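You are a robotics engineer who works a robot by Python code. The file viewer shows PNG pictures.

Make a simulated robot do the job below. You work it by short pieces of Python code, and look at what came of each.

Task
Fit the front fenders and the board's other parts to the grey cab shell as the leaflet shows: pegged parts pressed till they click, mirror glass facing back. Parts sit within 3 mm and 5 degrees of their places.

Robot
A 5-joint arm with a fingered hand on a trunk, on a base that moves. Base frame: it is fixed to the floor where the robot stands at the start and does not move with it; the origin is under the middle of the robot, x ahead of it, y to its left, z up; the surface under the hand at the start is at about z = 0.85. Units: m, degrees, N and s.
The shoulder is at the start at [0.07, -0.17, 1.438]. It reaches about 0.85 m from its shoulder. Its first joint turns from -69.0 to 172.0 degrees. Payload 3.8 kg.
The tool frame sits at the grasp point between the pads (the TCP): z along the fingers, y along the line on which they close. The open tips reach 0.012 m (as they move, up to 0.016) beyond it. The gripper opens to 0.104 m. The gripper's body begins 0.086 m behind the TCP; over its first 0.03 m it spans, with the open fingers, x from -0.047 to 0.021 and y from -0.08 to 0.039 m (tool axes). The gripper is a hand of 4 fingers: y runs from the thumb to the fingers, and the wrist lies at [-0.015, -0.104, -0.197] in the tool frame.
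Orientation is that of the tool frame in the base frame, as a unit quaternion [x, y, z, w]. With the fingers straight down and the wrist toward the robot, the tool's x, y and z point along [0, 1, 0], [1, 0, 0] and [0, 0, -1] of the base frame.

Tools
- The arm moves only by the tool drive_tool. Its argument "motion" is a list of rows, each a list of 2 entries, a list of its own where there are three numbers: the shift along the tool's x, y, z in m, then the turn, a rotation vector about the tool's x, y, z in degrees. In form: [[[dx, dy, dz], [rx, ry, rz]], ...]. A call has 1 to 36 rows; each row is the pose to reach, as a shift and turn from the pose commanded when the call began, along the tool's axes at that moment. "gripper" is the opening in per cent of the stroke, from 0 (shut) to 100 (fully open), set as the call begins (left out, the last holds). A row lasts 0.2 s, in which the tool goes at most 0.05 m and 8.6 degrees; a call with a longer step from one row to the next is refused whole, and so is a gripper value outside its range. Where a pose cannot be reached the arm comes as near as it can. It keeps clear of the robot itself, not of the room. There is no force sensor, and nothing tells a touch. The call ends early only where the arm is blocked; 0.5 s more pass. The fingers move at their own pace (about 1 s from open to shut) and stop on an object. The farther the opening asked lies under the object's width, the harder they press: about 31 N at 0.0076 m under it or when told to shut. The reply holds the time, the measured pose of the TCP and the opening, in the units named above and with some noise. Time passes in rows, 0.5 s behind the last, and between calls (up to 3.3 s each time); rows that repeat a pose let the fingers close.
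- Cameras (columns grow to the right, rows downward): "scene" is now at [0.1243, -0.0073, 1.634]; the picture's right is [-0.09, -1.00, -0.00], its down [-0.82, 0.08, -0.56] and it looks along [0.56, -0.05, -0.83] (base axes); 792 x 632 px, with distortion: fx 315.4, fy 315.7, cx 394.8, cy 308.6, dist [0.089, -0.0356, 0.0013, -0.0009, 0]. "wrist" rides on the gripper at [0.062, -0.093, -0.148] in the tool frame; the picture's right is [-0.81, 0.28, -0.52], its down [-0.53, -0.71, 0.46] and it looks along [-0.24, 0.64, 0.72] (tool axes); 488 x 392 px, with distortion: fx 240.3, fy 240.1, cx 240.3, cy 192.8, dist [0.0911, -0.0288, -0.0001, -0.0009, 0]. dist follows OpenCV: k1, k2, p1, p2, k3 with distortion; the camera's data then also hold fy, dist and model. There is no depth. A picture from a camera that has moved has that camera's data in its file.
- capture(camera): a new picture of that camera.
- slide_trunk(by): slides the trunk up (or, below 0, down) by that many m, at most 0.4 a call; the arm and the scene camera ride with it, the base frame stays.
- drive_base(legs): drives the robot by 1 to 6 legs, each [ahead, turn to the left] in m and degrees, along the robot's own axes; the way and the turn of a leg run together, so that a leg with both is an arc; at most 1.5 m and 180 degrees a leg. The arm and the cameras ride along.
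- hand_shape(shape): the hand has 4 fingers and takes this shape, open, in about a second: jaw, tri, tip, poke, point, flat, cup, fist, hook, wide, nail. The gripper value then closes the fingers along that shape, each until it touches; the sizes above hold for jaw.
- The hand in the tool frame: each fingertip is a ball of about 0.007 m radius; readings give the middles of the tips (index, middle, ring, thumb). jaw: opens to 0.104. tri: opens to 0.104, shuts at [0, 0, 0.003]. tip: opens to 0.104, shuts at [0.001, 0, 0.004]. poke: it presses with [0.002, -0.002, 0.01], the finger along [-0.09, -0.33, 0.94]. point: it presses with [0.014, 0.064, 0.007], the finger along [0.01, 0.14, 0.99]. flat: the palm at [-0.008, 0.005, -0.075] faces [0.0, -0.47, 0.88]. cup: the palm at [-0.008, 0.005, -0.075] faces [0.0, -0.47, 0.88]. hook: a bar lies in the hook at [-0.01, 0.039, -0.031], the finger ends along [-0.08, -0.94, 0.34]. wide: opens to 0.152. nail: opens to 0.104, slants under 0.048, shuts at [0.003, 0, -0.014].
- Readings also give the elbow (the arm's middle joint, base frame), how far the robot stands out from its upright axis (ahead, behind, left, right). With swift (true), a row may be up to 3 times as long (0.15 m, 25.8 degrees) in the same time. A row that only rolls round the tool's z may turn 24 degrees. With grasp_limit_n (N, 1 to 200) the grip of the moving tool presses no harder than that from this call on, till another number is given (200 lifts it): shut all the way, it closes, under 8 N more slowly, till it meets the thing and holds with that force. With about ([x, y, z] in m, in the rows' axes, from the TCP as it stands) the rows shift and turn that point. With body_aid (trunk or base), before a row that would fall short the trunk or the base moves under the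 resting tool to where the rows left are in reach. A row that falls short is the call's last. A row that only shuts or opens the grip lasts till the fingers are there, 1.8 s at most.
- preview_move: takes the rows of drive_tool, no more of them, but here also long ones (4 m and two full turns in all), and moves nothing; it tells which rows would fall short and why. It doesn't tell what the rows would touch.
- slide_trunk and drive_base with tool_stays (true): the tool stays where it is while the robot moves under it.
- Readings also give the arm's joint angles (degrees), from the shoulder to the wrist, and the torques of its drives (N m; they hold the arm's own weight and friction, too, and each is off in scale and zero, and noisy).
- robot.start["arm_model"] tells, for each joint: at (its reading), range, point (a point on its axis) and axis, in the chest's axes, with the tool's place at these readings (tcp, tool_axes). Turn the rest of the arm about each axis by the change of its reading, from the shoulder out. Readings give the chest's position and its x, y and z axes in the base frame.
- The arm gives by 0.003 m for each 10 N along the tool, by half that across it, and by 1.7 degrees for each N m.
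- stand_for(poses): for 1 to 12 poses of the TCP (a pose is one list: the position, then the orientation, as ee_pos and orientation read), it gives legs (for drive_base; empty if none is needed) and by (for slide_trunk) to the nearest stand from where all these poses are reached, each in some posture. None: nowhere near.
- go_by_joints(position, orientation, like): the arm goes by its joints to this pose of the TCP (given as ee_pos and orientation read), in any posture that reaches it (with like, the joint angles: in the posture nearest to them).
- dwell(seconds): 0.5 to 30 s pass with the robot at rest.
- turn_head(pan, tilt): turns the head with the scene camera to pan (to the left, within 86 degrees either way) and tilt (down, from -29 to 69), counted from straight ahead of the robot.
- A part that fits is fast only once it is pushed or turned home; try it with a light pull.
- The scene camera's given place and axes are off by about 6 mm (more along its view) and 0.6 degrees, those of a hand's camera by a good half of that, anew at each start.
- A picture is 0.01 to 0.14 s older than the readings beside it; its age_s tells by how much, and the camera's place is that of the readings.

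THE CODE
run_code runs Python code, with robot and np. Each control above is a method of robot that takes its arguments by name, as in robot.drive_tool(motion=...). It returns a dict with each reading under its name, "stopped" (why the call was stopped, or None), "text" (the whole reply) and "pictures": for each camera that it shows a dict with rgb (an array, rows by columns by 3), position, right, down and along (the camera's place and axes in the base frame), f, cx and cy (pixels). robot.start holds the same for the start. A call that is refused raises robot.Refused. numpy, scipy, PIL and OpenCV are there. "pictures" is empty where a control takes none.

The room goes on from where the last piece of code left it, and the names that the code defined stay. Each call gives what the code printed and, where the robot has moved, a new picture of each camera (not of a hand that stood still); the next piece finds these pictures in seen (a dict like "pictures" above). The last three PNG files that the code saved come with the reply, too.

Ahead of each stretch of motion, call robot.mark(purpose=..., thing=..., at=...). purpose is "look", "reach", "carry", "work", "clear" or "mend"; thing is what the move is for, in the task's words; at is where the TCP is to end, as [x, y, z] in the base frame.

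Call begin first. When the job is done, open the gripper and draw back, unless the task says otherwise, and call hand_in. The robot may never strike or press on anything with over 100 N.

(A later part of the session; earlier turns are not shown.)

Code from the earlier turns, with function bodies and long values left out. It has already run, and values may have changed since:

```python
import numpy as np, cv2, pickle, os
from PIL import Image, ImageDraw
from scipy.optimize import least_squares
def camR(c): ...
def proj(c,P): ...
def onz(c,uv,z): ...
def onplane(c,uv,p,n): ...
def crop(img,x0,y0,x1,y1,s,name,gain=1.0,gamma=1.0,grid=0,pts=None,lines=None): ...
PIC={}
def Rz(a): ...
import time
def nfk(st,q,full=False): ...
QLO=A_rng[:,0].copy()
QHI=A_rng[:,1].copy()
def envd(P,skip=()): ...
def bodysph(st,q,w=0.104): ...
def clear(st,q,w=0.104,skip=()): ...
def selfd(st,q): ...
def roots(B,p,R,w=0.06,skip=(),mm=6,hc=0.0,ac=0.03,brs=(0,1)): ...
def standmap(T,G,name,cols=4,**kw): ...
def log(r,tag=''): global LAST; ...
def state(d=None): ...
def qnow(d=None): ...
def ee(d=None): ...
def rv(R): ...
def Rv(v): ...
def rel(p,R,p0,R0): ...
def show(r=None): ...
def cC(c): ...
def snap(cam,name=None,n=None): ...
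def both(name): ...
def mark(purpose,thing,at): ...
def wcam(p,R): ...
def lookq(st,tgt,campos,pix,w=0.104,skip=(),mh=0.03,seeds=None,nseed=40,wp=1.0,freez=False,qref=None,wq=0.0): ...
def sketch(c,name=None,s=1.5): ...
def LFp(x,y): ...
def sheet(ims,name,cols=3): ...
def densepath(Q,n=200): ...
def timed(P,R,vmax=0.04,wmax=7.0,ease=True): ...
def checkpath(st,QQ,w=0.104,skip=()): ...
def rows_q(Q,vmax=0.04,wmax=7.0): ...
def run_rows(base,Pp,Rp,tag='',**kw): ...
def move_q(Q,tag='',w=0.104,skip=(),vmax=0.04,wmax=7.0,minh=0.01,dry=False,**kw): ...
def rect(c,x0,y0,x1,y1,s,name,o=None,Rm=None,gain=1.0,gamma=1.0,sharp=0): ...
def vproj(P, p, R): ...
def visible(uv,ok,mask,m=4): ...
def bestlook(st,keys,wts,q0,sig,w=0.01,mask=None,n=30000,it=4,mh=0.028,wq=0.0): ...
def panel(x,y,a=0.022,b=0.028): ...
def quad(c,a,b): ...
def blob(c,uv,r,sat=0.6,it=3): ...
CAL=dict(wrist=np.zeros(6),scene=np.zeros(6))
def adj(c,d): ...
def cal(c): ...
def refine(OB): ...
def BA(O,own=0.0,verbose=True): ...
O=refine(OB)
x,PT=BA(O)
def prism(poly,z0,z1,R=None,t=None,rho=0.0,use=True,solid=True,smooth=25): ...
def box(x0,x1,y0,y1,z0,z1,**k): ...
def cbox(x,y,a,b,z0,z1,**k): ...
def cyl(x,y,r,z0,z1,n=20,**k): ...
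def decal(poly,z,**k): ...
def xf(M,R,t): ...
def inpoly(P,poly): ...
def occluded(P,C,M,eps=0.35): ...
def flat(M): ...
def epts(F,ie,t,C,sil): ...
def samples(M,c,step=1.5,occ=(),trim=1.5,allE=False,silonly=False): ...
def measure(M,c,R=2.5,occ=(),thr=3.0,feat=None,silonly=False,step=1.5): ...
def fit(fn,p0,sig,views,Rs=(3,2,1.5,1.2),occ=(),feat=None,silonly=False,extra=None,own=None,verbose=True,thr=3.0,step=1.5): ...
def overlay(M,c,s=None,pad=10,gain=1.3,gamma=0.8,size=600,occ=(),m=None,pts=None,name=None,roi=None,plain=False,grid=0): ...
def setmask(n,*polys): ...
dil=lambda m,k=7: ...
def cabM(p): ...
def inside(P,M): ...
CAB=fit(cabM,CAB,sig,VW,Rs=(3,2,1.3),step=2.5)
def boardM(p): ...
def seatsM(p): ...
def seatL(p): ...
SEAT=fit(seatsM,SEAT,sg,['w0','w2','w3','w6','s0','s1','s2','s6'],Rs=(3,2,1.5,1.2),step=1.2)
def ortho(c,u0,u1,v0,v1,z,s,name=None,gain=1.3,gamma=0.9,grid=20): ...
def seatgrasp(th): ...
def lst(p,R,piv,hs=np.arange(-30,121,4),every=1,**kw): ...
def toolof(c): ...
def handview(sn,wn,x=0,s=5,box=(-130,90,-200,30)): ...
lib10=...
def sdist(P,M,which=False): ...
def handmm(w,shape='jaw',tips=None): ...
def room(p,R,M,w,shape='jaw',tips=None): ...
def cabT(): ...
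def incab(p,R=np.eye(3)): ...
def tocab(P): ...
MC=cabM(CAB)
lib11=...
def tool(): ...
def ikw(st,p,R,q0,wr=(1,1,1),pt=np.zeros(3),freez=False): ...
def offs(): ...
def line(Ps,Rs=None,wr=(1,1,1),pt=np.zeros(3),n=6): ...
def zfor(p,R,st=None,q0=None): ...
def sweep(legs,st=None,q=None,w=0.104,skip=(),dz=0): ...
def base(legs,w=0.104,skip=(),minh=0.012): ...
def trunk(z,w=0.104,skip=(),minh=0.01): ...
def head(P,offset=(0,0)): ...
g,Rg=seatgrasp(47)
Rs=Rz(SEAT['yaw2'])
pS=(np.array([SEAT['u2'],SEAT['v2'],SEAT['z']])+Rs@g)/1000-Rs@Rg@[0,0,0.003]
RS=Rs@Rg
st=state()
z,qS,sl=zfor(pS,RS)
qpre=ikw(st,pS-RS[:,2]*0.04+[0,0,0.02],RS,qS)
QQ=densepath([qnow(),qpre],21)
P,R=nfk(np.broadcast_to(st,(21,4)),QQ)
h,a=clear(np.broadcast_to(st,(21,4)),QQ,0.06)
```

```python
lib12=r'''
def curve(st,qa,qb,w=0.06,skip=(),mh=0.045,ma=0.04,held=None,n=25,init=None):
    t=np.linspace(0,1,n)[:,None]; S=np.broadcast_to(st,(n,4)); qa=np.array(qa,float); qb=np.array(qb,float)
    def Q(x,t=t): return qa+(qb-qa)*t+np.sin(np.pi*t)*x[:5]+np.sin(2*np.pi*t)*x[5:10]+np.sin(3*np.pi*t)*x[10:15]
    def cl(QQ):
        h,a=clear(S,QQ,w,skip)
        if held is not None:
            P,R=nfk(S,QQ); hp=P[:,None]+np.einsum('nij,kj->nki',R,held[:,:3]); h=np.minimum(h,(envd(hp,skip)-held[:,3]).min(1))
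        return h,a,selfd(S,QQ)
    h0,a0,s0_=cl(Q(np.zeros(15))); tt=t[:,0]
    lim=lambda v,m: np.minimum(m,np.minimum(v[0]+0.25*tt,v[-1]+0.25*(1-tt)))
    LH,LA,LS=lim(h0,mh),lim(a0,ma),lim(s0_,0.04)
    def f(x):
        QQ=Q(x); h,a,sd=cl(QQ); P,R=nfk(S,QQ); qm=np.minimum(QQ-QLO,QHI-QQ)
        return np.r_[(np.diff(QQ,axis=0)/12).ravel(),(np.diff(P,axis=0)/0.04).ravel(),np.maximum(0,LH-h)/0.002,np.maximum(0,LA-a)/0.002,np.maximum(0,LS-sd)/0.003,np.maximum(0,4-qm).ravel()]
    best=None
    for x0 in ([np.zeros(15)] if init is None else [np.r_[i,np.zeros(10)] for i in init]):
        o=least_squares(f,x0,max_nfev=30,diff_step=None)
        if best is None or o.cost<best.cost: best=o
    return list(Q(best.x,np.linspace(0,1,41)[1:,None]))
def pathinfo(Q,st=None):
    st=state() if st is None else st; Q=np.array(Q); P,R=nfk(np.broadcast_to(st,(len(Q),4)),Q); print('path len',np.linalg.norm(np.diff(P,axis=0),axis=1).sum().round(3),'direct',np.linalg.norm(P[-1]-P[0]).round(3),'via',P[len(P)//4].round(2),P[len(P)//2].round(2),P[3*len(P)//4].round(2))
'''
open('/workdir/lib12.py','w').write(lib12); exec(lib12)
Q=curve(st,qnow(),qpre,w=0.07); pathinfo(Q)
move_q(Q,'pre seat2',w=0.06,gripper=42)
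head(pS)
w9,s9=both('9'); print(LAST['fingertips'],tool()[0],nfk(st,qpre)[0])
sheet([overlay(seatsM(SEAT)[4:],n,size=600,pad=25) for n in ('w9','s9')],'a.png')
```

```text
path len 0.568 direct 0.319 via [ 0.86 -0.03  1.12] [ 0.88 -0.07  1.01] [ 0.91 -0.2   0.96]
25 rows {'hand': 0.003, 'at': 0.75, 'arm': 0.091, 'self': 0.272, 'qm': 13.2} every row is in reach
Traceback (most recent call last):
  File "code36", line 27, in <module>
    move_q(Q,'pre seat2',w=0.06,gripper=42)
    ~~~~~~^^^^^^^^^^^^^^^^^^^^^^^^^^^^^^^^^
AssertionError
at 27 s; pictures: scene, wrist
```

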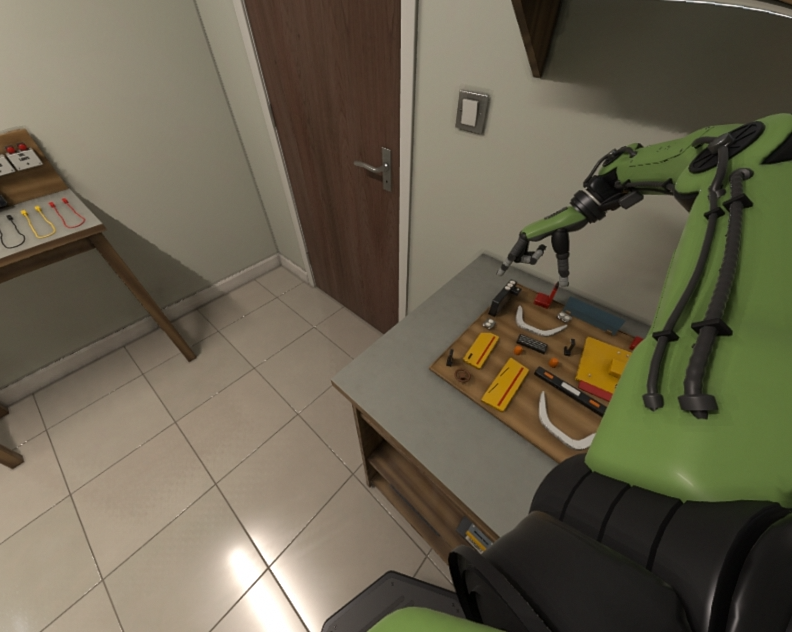

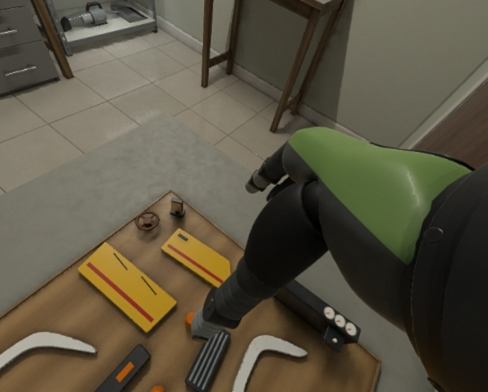

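```python
lib12=r'''
def curve(st,qa,qb,w=0.06,skip=(),mh=0.045,ma=0.04,held=None,n=21,init=None):
    t=np.linspace(0,1,n)[:,None]; qa=np.array(qa,float); qb=np.array(qb,float); tt=t[:,0]
    def Q(x,t=t): return qa+(qb-qa)*t+np.sin(np.pi*t)*x[...,None,:5]+np.sin(2*np.pi*t)*x[...,None,5:10]+np.sin(3*np.pi*t)*x[...,None,10:15]
    def cl(QQ):
        S=np.broadcast_to(st,QQ.shape[:-1]+(4,)); hp,hr,ap,ar=bodysph(S,QQ,w); P,R=nfk(S,QQ)
        if held is not None: hp=np.concatenate([hp,P[...,None,:]+np.einsum('...ij,kj->...ki',R,held[:,:3])],-2); hr=np.r_[hr,held[:,3]]
        return envd(hp,skip)-hr,envd(ap)-ar,selfd(S,QQ),P
    h0,a0,s0_,_=cl(Q(np.zeros(15)))
    lim=lambda v,m: np.minimum(m,np.minimum(v[0]+0.25*t,v[-1]+0.25*(1-t)))
    LH,LA,LS=lim(h0,mh),lim(a0,ma),lim(s0_[:,None],0.04)[:,0]
    def F(X,k):
        QQ=Q(X); h,a,sd,P=cl(QQ); qm=np.minimum(QQ-QLO,QHI-QQ); B=len(X)
        return np.concatenate([x.reshape(B,-1) for x in (np.diff(QQ,axis=1)/12,np.diff(P,axis=1)/0.04,np.maximum(0,LH-h)/k,np.maximum(0,LA-a)/k,np.maximum(0,LS-sd)/k,np.maximum(0,4-qm))],1)
    best=None
    for i0 in (init or [(0,0,0,0,0),(0,0,35,0,0),(20,0,0,0,0)]):
        x=np.r_[i0,np.zeros(10)].astype(float)
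        for k in (0.06,0.015,0.004):
            def J(x): r=F(np.r_[x[None],x[None]+0.05*np.eye(15)],k); return (r[1:]-r[0]).T/0.05
            o=least_squares(lambda x:F(x[None],k)[0],x,jac=J,max_nfev=14,x_scale=10.); x=o.x
        if best is None or o.cost<best.cost: best=o
        if init is None and np.abs(o.fun[(n-1)*8:]).max()<0.4: break
    return list(Q(best.x,np.linspace(0,1,41)[1:,None]))
def pathinfo(Q,st=None):
    st=state() if st is None else st; Q=np.array(Q); P,R=nfk(np.broadcast_to(st,(len(Q),4)),Q); print('path len',np.linalg.norm(np.diff(P,axis=0),axis=1).sum().round(3),'direct',np.linalg.norm(P[-1]-P[0]).round(3),'via',P[len(P)//4].round(2),P[len(P)//2].round(2),P[3*len(P)//4].round(2))
'''
open('/workdir/lib12.py','w').write(lib12); exec(lib12)
t=time.time(); Q=curve(st,qnow(),qpre,w=0.07); pathinfo(Q); print(time.time()-t)
move_q(Q,'pre seat2',w=0.06,gripper=42,minh=0.02)
head(pS)
w9,s9=both('9'); print(LAST['fingertips'],tool()[0],nfk(st,qpre)[0])
sheet([overlay(seatsM(SEAT)[4:],n,size=600,pad=25) for n in ('w9','s9')],'a.png')
```

```text
path len 0.431 direct 0.316 via [ 0.79 -0.03  1.01] [ 0.87 -0.07  1.  ] [ 0.86 -0.18  1.  ]
1.0574402809143066
25 rows {'hand': 0.027, 'at': 0.99, 'arm': 0.101, 'self': 0.272, 'qm': 13.2} every row is in reach
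t 32.7 stop None | st [ 0.0152 -0.2719 72.337   1.2909] q [ 19.4  62.5  45.2 -77.4  25.8] 
  tcp [ 0.8635 -0.2696  0.9716] y [ 1.      0.0032 -0.002 ] z [ 0.001  -0.732  -0.6813] w 0.0428 tip
[[-0.0002, 0.0289, 0.0041], [-0.0088, -0.0025, -0.0474], [-0.0246, -0.0071, -0.0549], [0.0, -0.0305, 0.0029]] [ 0.8616 -0.2698  0.9704] [ 0.8623 -0.2708  0.9721]
at 34 s; pictures: scene, wrist, a.png
```

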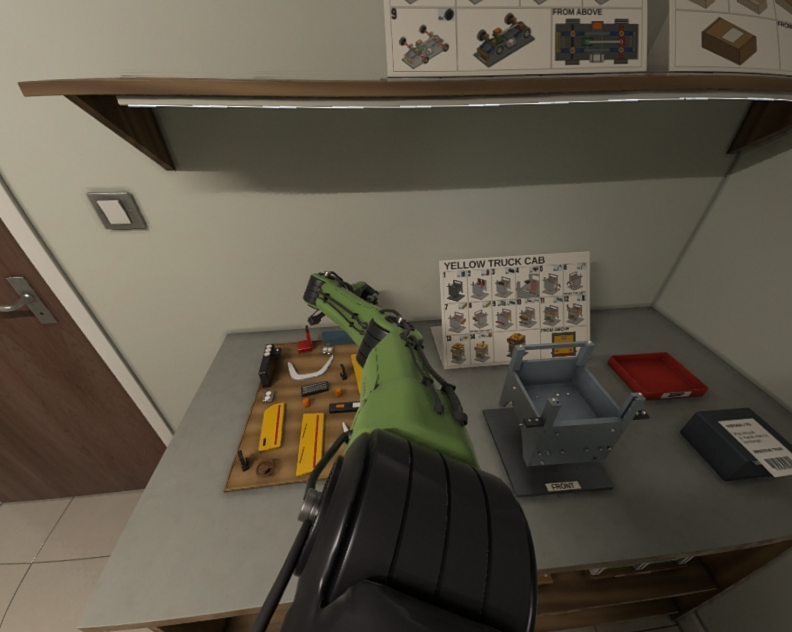

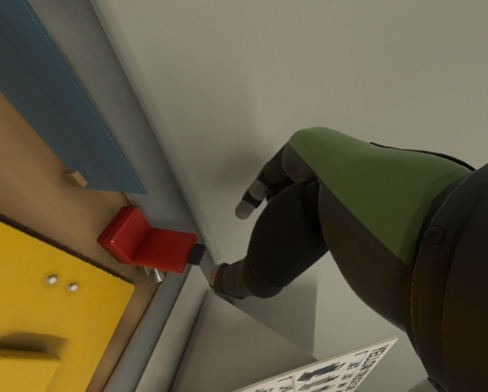

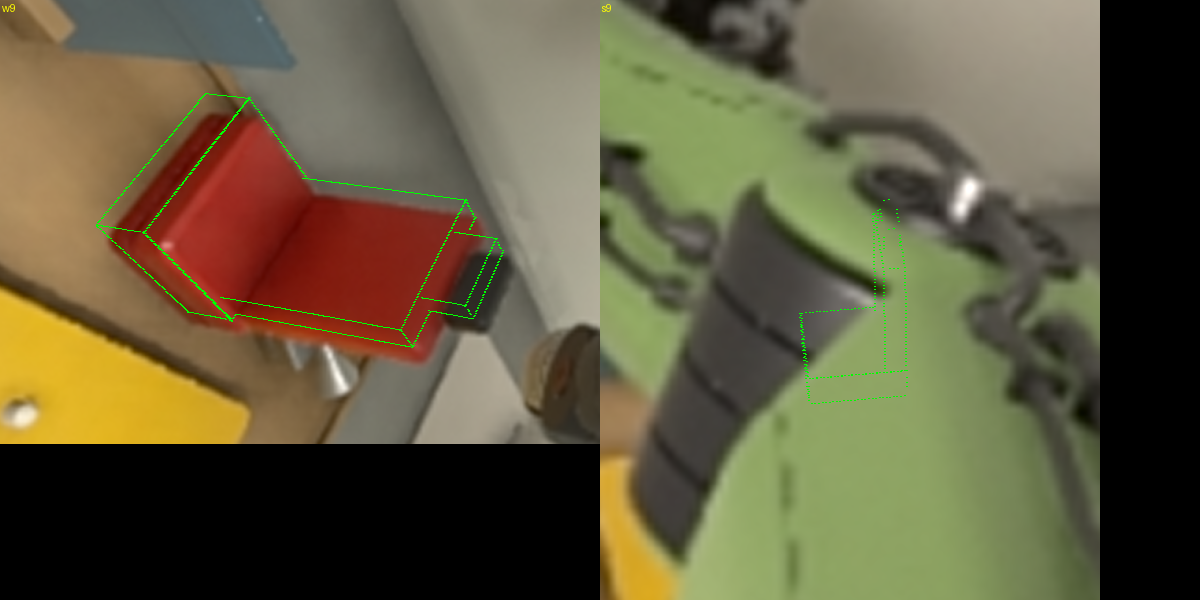

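```python
ortho('w8',470,880,-230,70,861,3.2,'a.png')
crop(PIC['w8'],120,180,260,280,8,'b.png',gain=1.4,grid=10)
crop(PIC['w9'],0,130,260,392,4.5,'c.png',gain=1.6,grid=20,pts=proj(cal('w9'),np.array([PT['rH1'],PT['rH2']])))
```

```text
at 34 s; pictures: a.png, b.png, c.png
```

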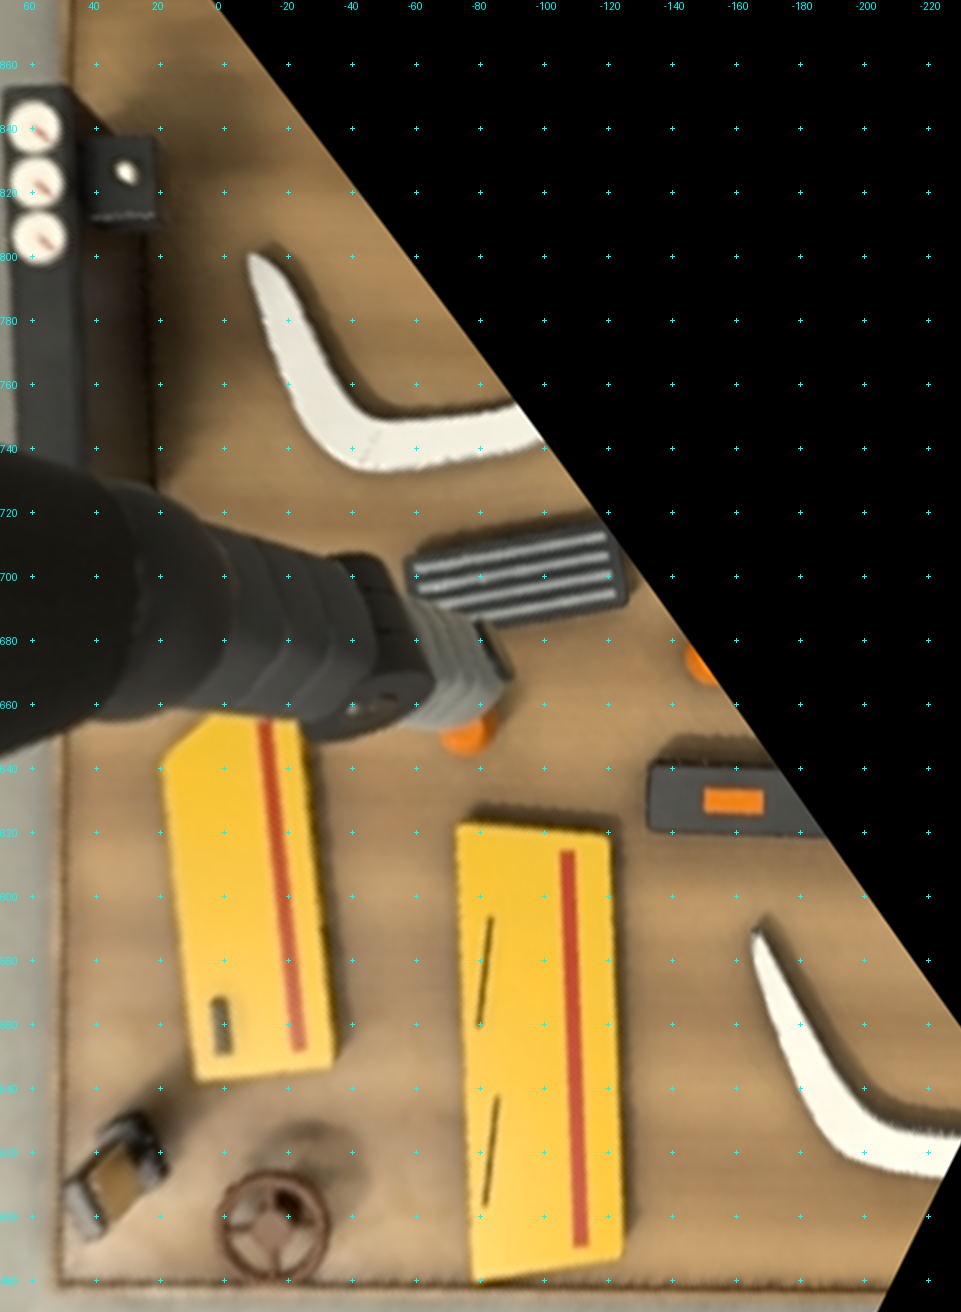

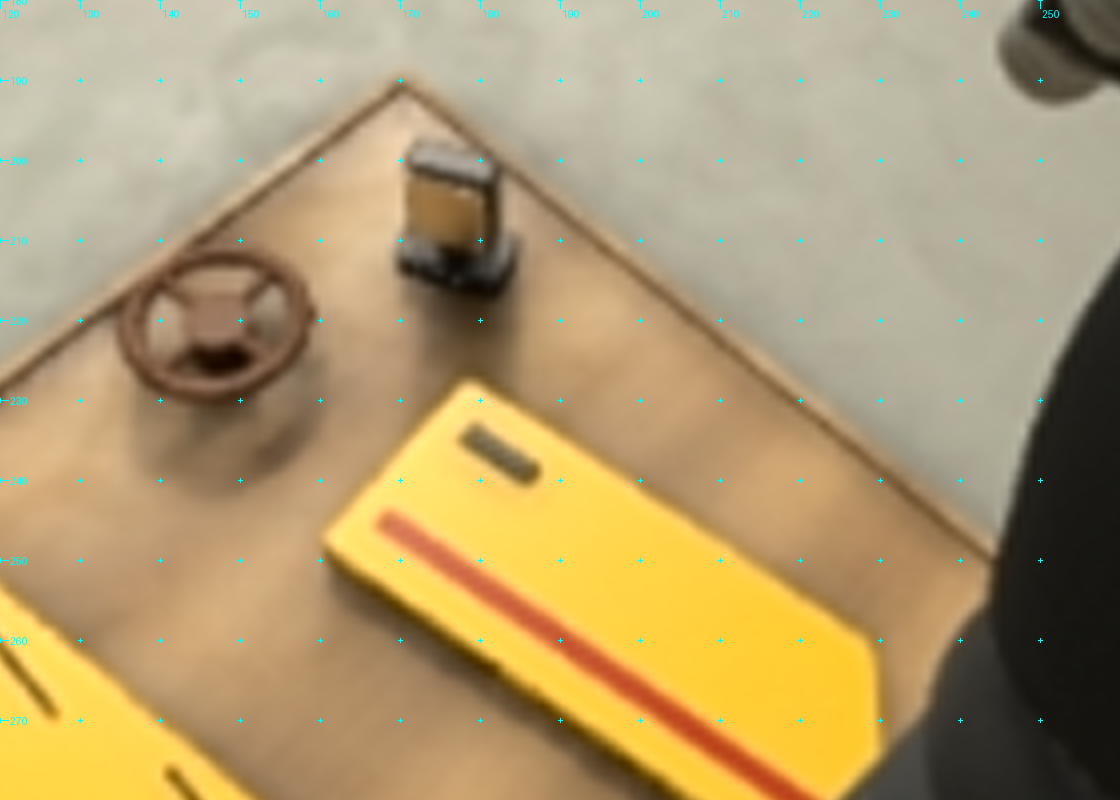

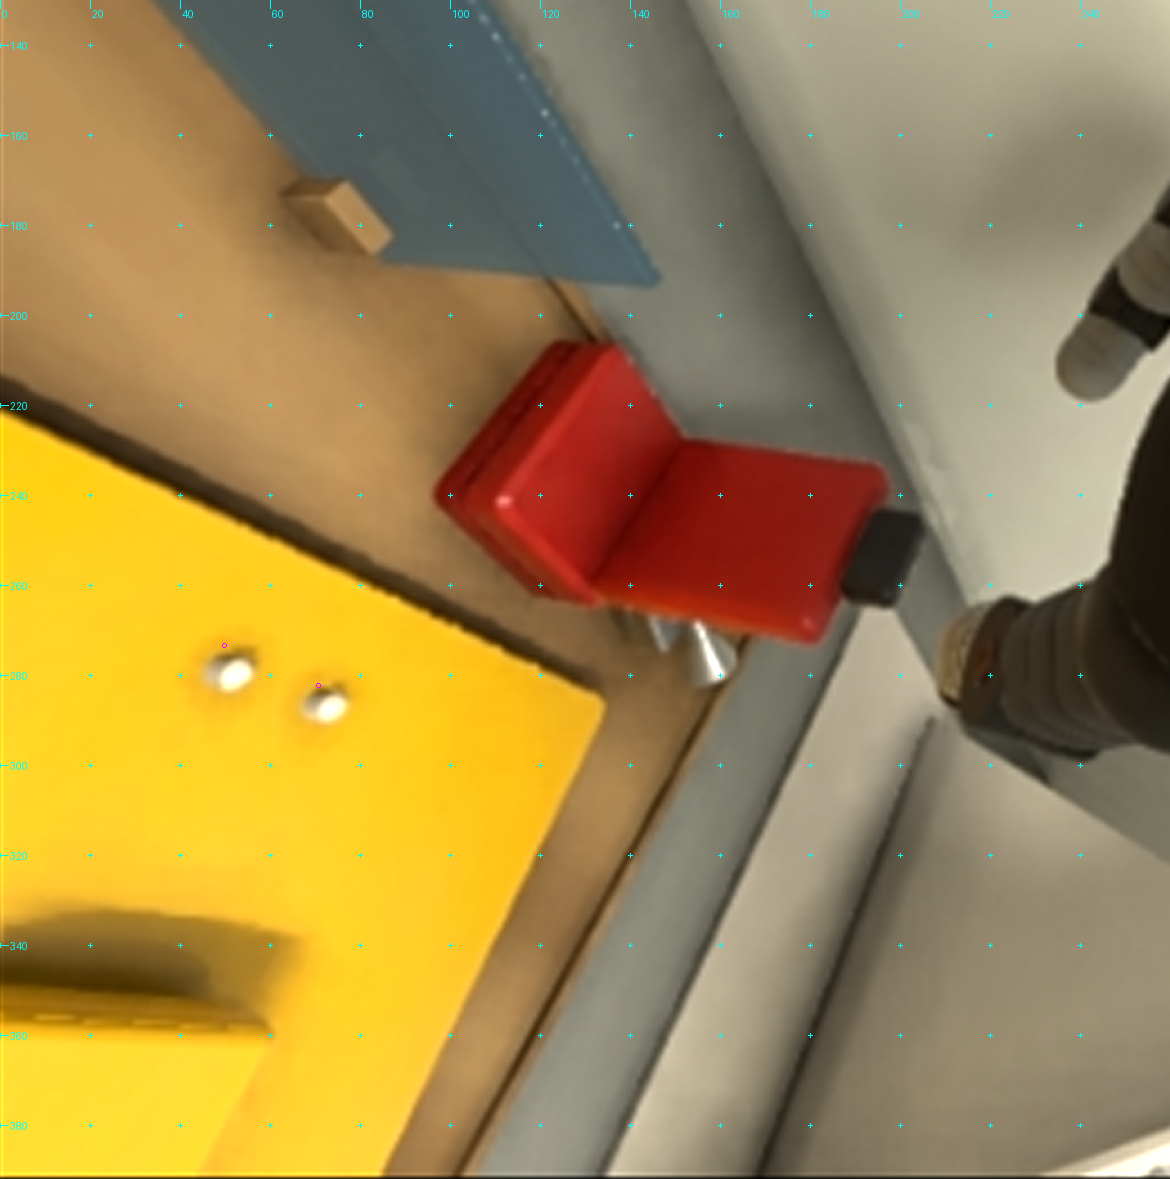

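```python
lib13=r'''
_sp=np.random.default_rng(0).normal(size=(60,3)); _sp/=np.linalg.norm(_sp,axis=1,keepdims=True)
def automask(c,pr=None,grow=1.0):
    cc=cal(c); d=c['read']; H,W=c['rgb'].shape[:2]; m=np.zeros((H,W),np.uint8)
    p,R=pr if pr is not None else (toolof(c) if c['cam']=='wrist' else ee(d))
    sh=d['shape'] if d['shape'] in('jaw','tip','tri','nail','wide') else 'jaw'; tp=d['fingertips']
    Hs,N=handmm((tp[0][1]-tp[3][1])*1000-15,sh,tp); k=np.ones(len(N),bool) if c['cam']=='scene' else ~np.isin(N,['cam','wrist','palm'])
    S=np.c_[p+Hs[k,:3]@R.T/1000,(Hs[k,3]+grow+(1.5 if c['cam']=='scene' else 0))/1000]
    if c['cam']=='scene':
        _,_,Sh,E,Wp=nfk(state(d),qnow(d),True); t=np.linspace(0,1,14)[:,None]
        S=np.r_[S,np.c_[Sh+(E-Sh)*t,np.linspace(0.072,0.055,14)],np.c_[E+(Wp-E)*t,np.linspace(0.055,0.043,14)]]
    else: cv2.fillPoly(m,[np.array([(283,138),(300,123),(320,122),(488,160),(488,392),(410,392),(380,278),(320,252),(310,185),(280,175)])],1)
    for s in S:
        P=s[:3]+_sp*s[3]; v=P-cc['position']; k=v@cc['along']>0.45*np.linalg.norm(v,axis=1)
        if k.sum()>3: cv2.fillConvexPoly(m,cv2.convexHull(np.round(proj(cc,P[k])).astype(np.int32)),1)
    c['mask']=m>0
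def both(name):
    w=snap('wrist','w'+name); s=snap('scene','s'+name); automask(w); automask(s,toolof(w)); return w,s
def cam10(c,d):
    o=adj(c,d[:6]); o['f']=c['f']+d[6]; o['fy']=c['fy']+d[6]; o['cx']=c['cx']+d[7]; o['cy']=c['cy']+d[8]; o['dist']=c['dist']+np.array([d[9]/100,0,0,0,0]); return o
def cal(c):
    if isinstance(c,str): c=PIC[c]
    d=np.zeros(10); k=CAL[c['cam']]; d[:len(k)]=k
    if c.get('own') is not None: d[:6]+=c['own']
    return cam10(c,d)
class Ob:
    def __init__(s,name,fn,p,sig,skip=(),until=None,pts=None): s.name=name; s.fn=fn; s.p=dict(p); s.p0=dict(p); s.sig=dict(sig); s.skip=set(skip); s.pts=pts
    def M(s): return s.fn(s.p)
def joint(obs,views,Rs=(2,1.5,1.2),sw=(2,0.15),ss=(1,0.05),intr=0.01,fixcal=False,its=3,step=2.0,occ=(),verbose=True,cap=150):
    off={}; n=20+6*len(views)
    for o in obs: off[o.name]=n; n+=len(o.sig)
    for k in CAL: CAL[k]=np.r_[CAL[k],np.zeros(10-len(CAL[k]))]
    for v in views:
        if PIC[v].get('own') is None: PIC[v]['own']=np.zeros(6)
    for R in Rs:
        Ms={o.name:o.M() for o in obs}; ctr={k:flat(M)[0].mean(0) for k,M in Ms.items()}; ms={}; bl={}
        for o in obs:
            for v in views:
                if v in o.skip: continue
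                oc=list(occ)+[p for q in obs if q is not o and v not in q.skip and np.linalg.norm(ctr[q.name]-ctr[o.name])<170 for p in Ms[q.name]]
                c=cal(v); m=measure(Ms[o.name],c,R,oc,step=step)
                if m is not None and len(m['ie'])>5: m['w']=m['w']*min(1,np.sqrt(cap/len(m['ie']))); ms[o.name,v]=m
                if o.pts is not None:
                    P=o.pts(o.p); uv=proj(c,P/1000); dist=np.linalg.norm(P/1000-c['position'],axis=1); ok=~occluded(P,c['position']*1000,Ms[o.name]+oc)&((P/1000-c['position'])@c['along']>0.5*dist); L=[]
                    for i in np.nonzero(ok)[0]:
                        x,y=np.round(uv[i]).astype(int); H,W=c['mask'].shape
                        if not(4<x<W-5 and 4<y<H-5) or c['mask'][y,x]: continue
                        rr=0.0028*c['f']/((P[i]/1000-c['position'])@c['along'])+1.1; b=blob(c,uv[i],rr)
                        if b is not None and b[1]>18 and np.linalg.norm(b[0]-uv[i])<R: L.append((i,*b[0]))
                    if L: bl[o.name,v]=np.array(L)
        for it in range(its):
            A=np.zeros((n,n)); g=np.zeros(n); stat={}
            for o in obs:
                keys=list(o.sig); ps=[o.p]+[{**o.p,k:o.p[k]+0.02} for k in keys]; Fs=[flat(o.fn(p)) for p in ps]; Ps=[o.pts(p) for p in ps] if o.pts is not None else None
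                for j,v in enumerate(views):
                    m=ms.get((o.name,v)); b=bl.get((o.name,v))
                    if m is None and b is None: continue
                    c=cal(v); C=c['position']*1000
                    def pts(i): return np.concatenate(([epts(Fs[i],m['ie'],m['t'],C,m['sil'])] if m else [])+([np.repeat(Ps[i][b[:,0].astype(int)],2,0)] if b is not None else []))/1000
                    tg=np.concatenate(([m['pt']] if m else [])+([np.repeat(b[:,1:],2,0)] if b is not None else [])); nn=np.concatenate(([m['n']] if m else [])+([np.tile(np.eye(2),(len(b),1))] if b is not None else [])); w=np.concatenate(([m['w']] if m else [])+([np.full(2*len(b),2.0)] if b is not None else []))
                    P0=pts(0); res=lambda c,P: ((proj(c,P)-tg)*nn).sum(1); e=res(c,P0)
                    Jc=np.array([(res(cam10(c,0.01*d),P0)-e)/0.01 for d in np.eye(10)]).T; Jp=np.array([(res(c,pts(i+1))-e)/0.02 for i in range(len(keys))]).reshape(len(keys),len(e)).T
                    J=np.c_[Jc,Jc[:,:6],Jp]; k0=0 if v[0]=='w' else 10; ix=np.r_[k0:k0+10,20+6*j:26+6*j,off[o.name]:off[o.name]+len(keys)]
                    ww=w**2/(1+(e/(0.28*R))**2)/0.45**2; A[np.ix_(ix,ix)]+=J.T@(J*ww[:,None]); g[ix]+=J.T@(ww*e); stat.setdefault(v,[]).append(e)
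            pr=np.zeros(n); cur=np.zeros(n); pr[:20]=np.r_[4,4,4,.5,.5,.5,[intr]*4,7,7,10,.8,.8,.8,[intr]*4]; cur[:20]=np.r_[CAL['wrist'],CAL['scene']]
            if fixcal: pr[:20]=1e-3; cur[:20]=0
            for j,v in enumerate(views): s=sw if v[0]=='w' else ss; pr[20+6*j:26+6*j]=[s[0]]*3+[s[1]]*3; cur[20+6*j:26+6*j]=PIC[v]['own']
            for o in obs:
                for i,k in enumerate(o.sig): pr[off[o.name]+i]=o.sig[k]; cur[off[o.name]+i]=o.p[k]-o.p0[k]
            A+=np.diag(1/pr**2); g+=cur/pr**2; dx=-np.linalg.solve(A,g)
            CAL['wrist']=CAL['wrist']+dx[:10]; CAL['scene']=CAL['scene']+dx[10:20]
            for j,v in enumerate(views): PIC[v]['own']=PIC[v]['own']+dx[20+6*j:26+6*j]
            for o in obs:
                for i,k in enumerate(o.sig): o.p[k]=float(o.p[k]+dx[off[o.name]+i])
    sd=np.sqrt(np.diag(np.linalg.inv(A)))
    for o in obs: o.sd={k:sd[off[o.name]+i] for i,k in enumerate(o.sig)}
    if verbose:
        print('wrist',CAL['wrist'].round(2),sd[:10].round(2)); print('scene',CAL['scene'].round(2),sd[10:20].round(2))
        for j,v in enumerate(views):
            if v in stat: e=np.concatenate(stat[v]); c=PIC[v]; print(v,len(e),round(1.48*np.median(np.abs(e)),2),'own(C)',(camR(c)@c['own'][:3]).round(1),(camR(c)@c['own'][3:]).round(2))
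def pr_(o,sd=False): print(o.name,' '.join('%s=%.1f'%(k,o.p[k])+('(%.1f)'%o.sd[k] if sd and k in o.sig else '') for k in o.p))
def place2(M,p,s=''): return xf(M,Rz(p['yaw'+s]),np.array([p['u'+s],p['v'+s],p['z']]))
def rectp(x,y,a,b): return [(x-a/2,y-b/2),(x+a/2,y-b/2),(x+a/2,y+b/2),(x-a/2,y+b/2)]
def circ(x,y,r,n=16): a=np.arange(n)*2*np.pi/n; return np.c_[x+r*np.cos(a),y+r*np.sin(a)]
# part frames of wall parts: x to the viewer's right, y up, z out of the face; z=0 is the back
def doorL(p,s):   # s=+1: front (cut) end at +x
    L,H=p['L']/2,p['H']/2; poly=[(-L,-H),(L,-H),(L,H-p['cy']),(L-p['cx'],H),(-L,H)]
    return [prism([(s*x,y) for x,y in poly],0,p['t'],rho=0.6),decal(rectp(s*p['sx'],p['sy'],p['sl'],p['sw']),p['t']+0.3),decal(rectp(s*p['hx'],p['hy'],p['hl'],p['hw']),p['t']+1)]
def panelL(p):
    H=p['H']/2; return [prism([(p['x0'],-H),(p['x1'],-H),(p['x2'],H),(p['x3'],H)],0,p['t'],rho=0.6),decal(rectp(0,p['sy'],p['sl'],p['sw']),p['t']+0.3)]
def bumperL(p): return [cbox(0,0,p['L'],p['H'],0,p['t'],rho=1.2),decal(rectp(0,p['wy'],p['wl'],p['ww']),p['t']+0.4)]+[decal(rectp(s*p['ox'],p['oy'],p['ol'],p['ow']),p['t']+0.4) for s in(1,-1)]
def grilleL(p): return [cbox(0,0,p['L'],p['H'],0,p['t'],rho=1.0)]
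def lampL(p): return [cbox(0,0,p['L'],p['H'],0,p['t'],rho=1.2)]+[decal(circ(s*p['lx'],p['ly'],p['lr']),p['t']+p['lz']) for s in(1,-1)]
def roofL(p):  # x to the rear
    return [cbox(0,0,p['L'],p['W'],0,p['t'],rho=0.6),cbox(p['kx'],0,p['kl'],p['kw'],p['t']-1,p['kh'],rho=1.2),decal([(-p['L']/2-p['vl'],-p['vw']/2),(-p['L']/2,-p['vw']/2),(-p['L']/2,p['vw']/2),(-p['L']/2-p['vl'],p['vw']/2)],p['vz'])]
def roofP(p): return np.array([(p['bx'],p['by'],p['pz']),(p['bx'],-p['by'],p['pz']),(p['hx'],p['hy'],p['pz']),(p['hx'],-p['hy'],p['pz'])])
def dashL(p):  # x to the rear, y to the left seen from the front
    return [cbox(0,0,p['T'],p['L'],0,p['H'],rho=1.0),box(p['T']/2-1,p['T']/2+p['bl'],p['by']-p['bw']/2,p['by']+p['bw']/2,p['b0'],p['b1'],rho=0.8)]+[decal(circ(0,p['dy']+k*p['dd'],p['dr']),p['H']+0.6) for k in(-1,0,1)]
def dashP(p): return np.array([(p['px'],p['by'],p['b1']+3.3)])
def pl2(P,p,s=''): return P@Rz(p['yaw'+s]).T+np.array([p['u'+s],p['v'+s],p['z']])
'''
open('/workdir/lib13.py','w').write(lib13); exec(lib13)
for n in list(PIC):
    if 'read' in PIC[n] and PIC[n]['read'] is not None: automask(PIC[n],toolof(PIC['w'+n[1:]]))
ims=[]
for n in ('w9','s9','s6','w8'):
    c=PIC[n]; a=c['rgb'].copy(); a[c['mask']]=a[c['mask']]*0.6+np.array([90,0,90]); ims.append(Image.fromarray(a.astype(np.uint8)).resize((488,392)))
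sheet(ims,'a.png',2)
def S_(p,big=(),d=1.5,fix=()): return {k:(4 if k[0] in 'uv' and k[1:] in('','1','2') else 3 if k.startswith('yaw') else d) for k in p if k not in fix}
OBJ={}
def add(name,fn,p,**k): OBJ[name]=Ob(name,fn,p,S_(p),**k); return OBJ[name]
add('doors',lambda p:place2(doorL(p,1),p,'1')+place2(doorL(p,-1),p,'2'),dict(u1=602,v1=-6.5,yaw1=6,u2=571.5,v2=-340,yaw2=182,z=853,L=116,H=44,t=8,cx=14,cy=18,sx=0,sy=-11,sl=104,sw=4.5,hx=-42,hy=13,hl=18,hw=5))
add('panel',lambda p:place2(panelL(p),p),dict(u=552.5,v=-109+10,yaw=2,z=853,H=48,t=8,x0=-65,x1=66,x2=70,x3=-72,sy=-10,sl=124,sw=4.5))
add('bumper',lambda p:place2(bumperL(p),p),dict(u=628.3,v=-206.7,yaw=88,z=853,L=150,H=22,t=12,wy=0,wl=37,ww=14,ox=48,oy=0,ol=19,ow=8))
add('grille',lambda p:place2(grilleL(p),p),dict(u=699,v=-92,yaw=-80,z=853,L=66,H=26,t=8))
add('lamps',lambda p:place2(lampL(p),p,'1')+place2(lampL(p),p,'2'),dict(u1=839,v1=-114,yaw1=83,u2=685,v2=20,yaw2=0,z=853,L=30,H=23,t=10,lx=7.3,ly=0,lr=6,lz=1.5))
add('roof',lambda p:place2(roofL(p),p),dict(u=751,v=-271,yaw=9,z=853,L=143,W=153,t=8,kx=0,kl=39,kw=44,kh=22,vl=18,vw=137,vz=7,bx=-48,by=54.4,hx=54,hy=9,pz=11),pts=lambda p:pl2(roofP(p),p))
add('dash',lambda p:place2(dashL(p),p),dict(u=776,v=35,yaw=-88,z=853,T=20,L=112,H=53,bl=20,by=34,bw=22,b0=36,b1=44,dy=31,dd=15.5,dr=7.2,px=21),pts=lambda p:pl2(dashP(p),p))
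OBJ['seats']=Ob('seats',lambda p:place2(seatL(p),p,'1')+place2(seatL(p),p,'2'),{**SEAT,'pi':0.05,'ph':6,'b0':0.02},S_(SEAT,fix=('pi','ph','b0')))
allM=[q for o in OBJ.values() for q in o.M()]
overlay(allM,'s6',size=1200,name='b.png')
```

```text
at 34 s; pictures: a.png, b.png
```

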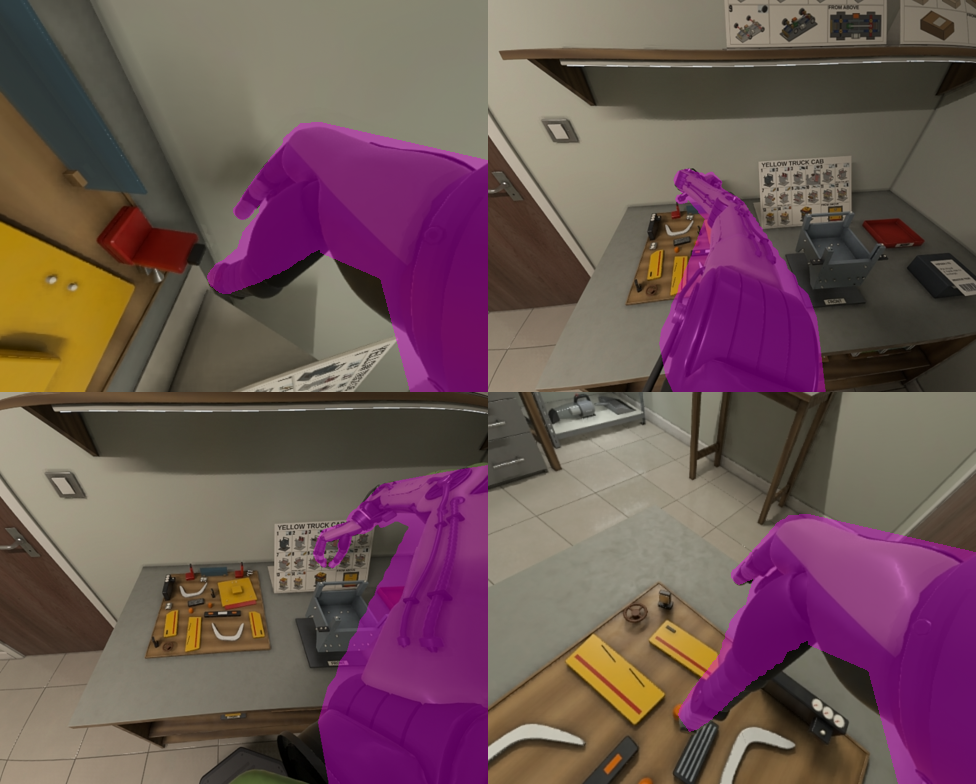

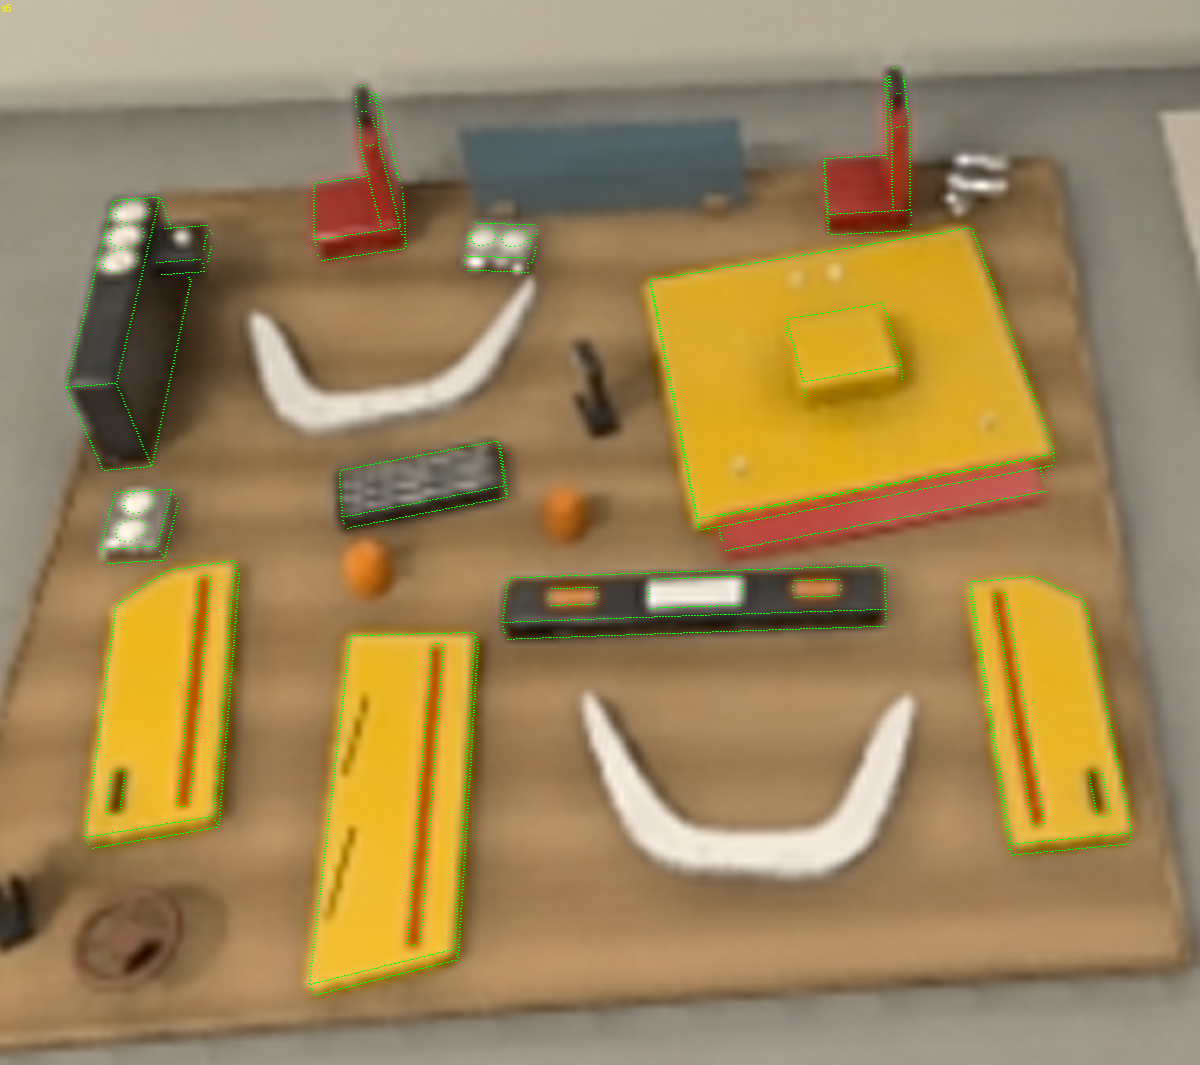

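```python
lib10=lib10.replace("(2,T[3][1]-10+14*k,T[3][2]-15,8.5),(5,-32-11*k,-47,9.5),(8,-29-5*k,-66,14),(9,-29,-86,13)","(0,T[3][1]-10+14*k,T[3][2]-15,8.7),(-0.5,-32-11*k,-47,10.5),(0,-29-5*k,-66,15),(2,-29,-86,14)"); exec(lib10); open('/workdir/lib10.py','w').write(lib10)
lib13=lib13.replace("np.linspace(0.072,0.055,14)","np.linspace(0.062,0.05,14)").replace("(410,392),(380,278),(320,252)","(410,392),(390,335),(345,292),(320,252)"); exec(lib13); open('/workdir/lib13.py','w').write(lib13)
for n in list(PIC):
    if 'read' in PIC[n]: automask(PIC[n],toolof(PIC['w'+n[1:]]))
PEGN=[]
def cabP0(p):
    L=[];h=p['ph']
    for s in (1,-1):
        L+=[(p['rx'],s*p['ry'],p['zp']+h),(p['fx'],s*p['fy'],p['zp']+h),(p['mx'],s*p['my1'],p['mz1']+h),(p['mx'],s*p['my2'],p['mz1']+h),(p['sx'],s*p['sy1'],p['zf']+h),(p['sx'],s*p['sy2'],p['zf']+h)]
        L+=[(p['d1x'],s*(p['W']+h),p['d1z']),(p['d2x'],s*(p['W']+h),p['d2z']),(p['f1x'],s*(p['W']+h),p['f1z']),(p['f2x'],s*(p['W']+h),p['f2z'])]
        L+=[(-h,s*p['ly1'],p['lz']),(-h,s*p['ly2'],p['lz']),(-h,s*p['gy'],p['gz']),(-h,s*p['by'],p['buz'])]
    L+=[(-h,p['py1'],p['pz1']),(-h,p['py2'],p['pz2']),(p['dx'],p['dy1'],p['zf']+h),(p['dx'],p['dy2'],p['zf']+h)]
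    return np.array(L)
def cabP(p): return cabP0(p)@Rz(p['yaw']).T+np.array([p['u'],p['v'],0])
c=cal('w0'); Rc,tc=cabT(); print('DL2',tocab(onplane(c,(125.6,243.8),(tc+Rc@[0,78,0])/1000,Rc[:,1])[0]*1000))
for k in ('P1','P2','L1','L2','G1','G2','L3','L4','B1','B2'): print(k,tocab(onplane(cal('s6'),O['s6'][k],(tc+Rc@[-3.3,0,0])/1000,Rc[:,0])[0]*1000).round(1),end='; ')
for k in ('DL1','FeL1','FeL2'): print(k,[tocab(onplane(cal(n),O[n][k],(tc+Rc@[0,78.3,0])/1000,Rc[:,1])[0]*1000).round(1) for n in ('s0','s1','s6')])
CAB.update(ph=3.4,rx=133.6,ry=67.8,fx=8.2,fy=70.5,mx=7,my1=97.7,my2=85.8,sx=102.3,sy1=43,sy2=21,d1x=97.5,d1z=1013,d2x=28,d2z=992,f1x=93.4,f1z=971.5,f2x=48,f2z=968,ly1=65.5,ly2=49.2,lz=958,gy=23,gz=958,by=50,buz=925,py1=49.7,pz1=1014,py2=-49,pz2=1014,dx=25,dy1=40.3,dy2=-24.3)
crop(s9,490,335,660,480,7,'a.png',gain=1.7,grid=10,pts=proj(cal('s9'),cabP(CAB)/1000))
```

```text
DL2 [  30.3255   78.     1004.8017]
P1 [  -3.3   49.7 1013.8]; P2 [  -3.3  -46.8 1013.5]; L1 [ -3.3  65.6 958.3]; L2 [ -3.3  49.3 957.4]; G1 [ -3.3  23.  957.3]; G2 [ -3.3 -22.  956. ]; L3 [ -3.3 -46.4 958.1]; L4 [ -3.3 -62.5 957.9]; B1 [ -3.3  50.9 923.1]; B2 [ -3.3 -49.8 922.9]; DL1 [array([  96.6,   78.3, 1013.5]), array([  97.5,   78.3, 1012.9]), array([  97.1,   78.3, 1014.5])]
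FeL1 [array([ 92.8,  78.3, 974.7]), array([ 92.9,  78.3, 974.1]), array([ 92.7,  78.3, 973.9])]
FeL2 [array([ 48.7,  78.3, 968. ]), array([ 49.7,  78.3, 967.7]), array([ 47.4,  78.3, 969.5])]
at 34 s; pictures: a.png
```

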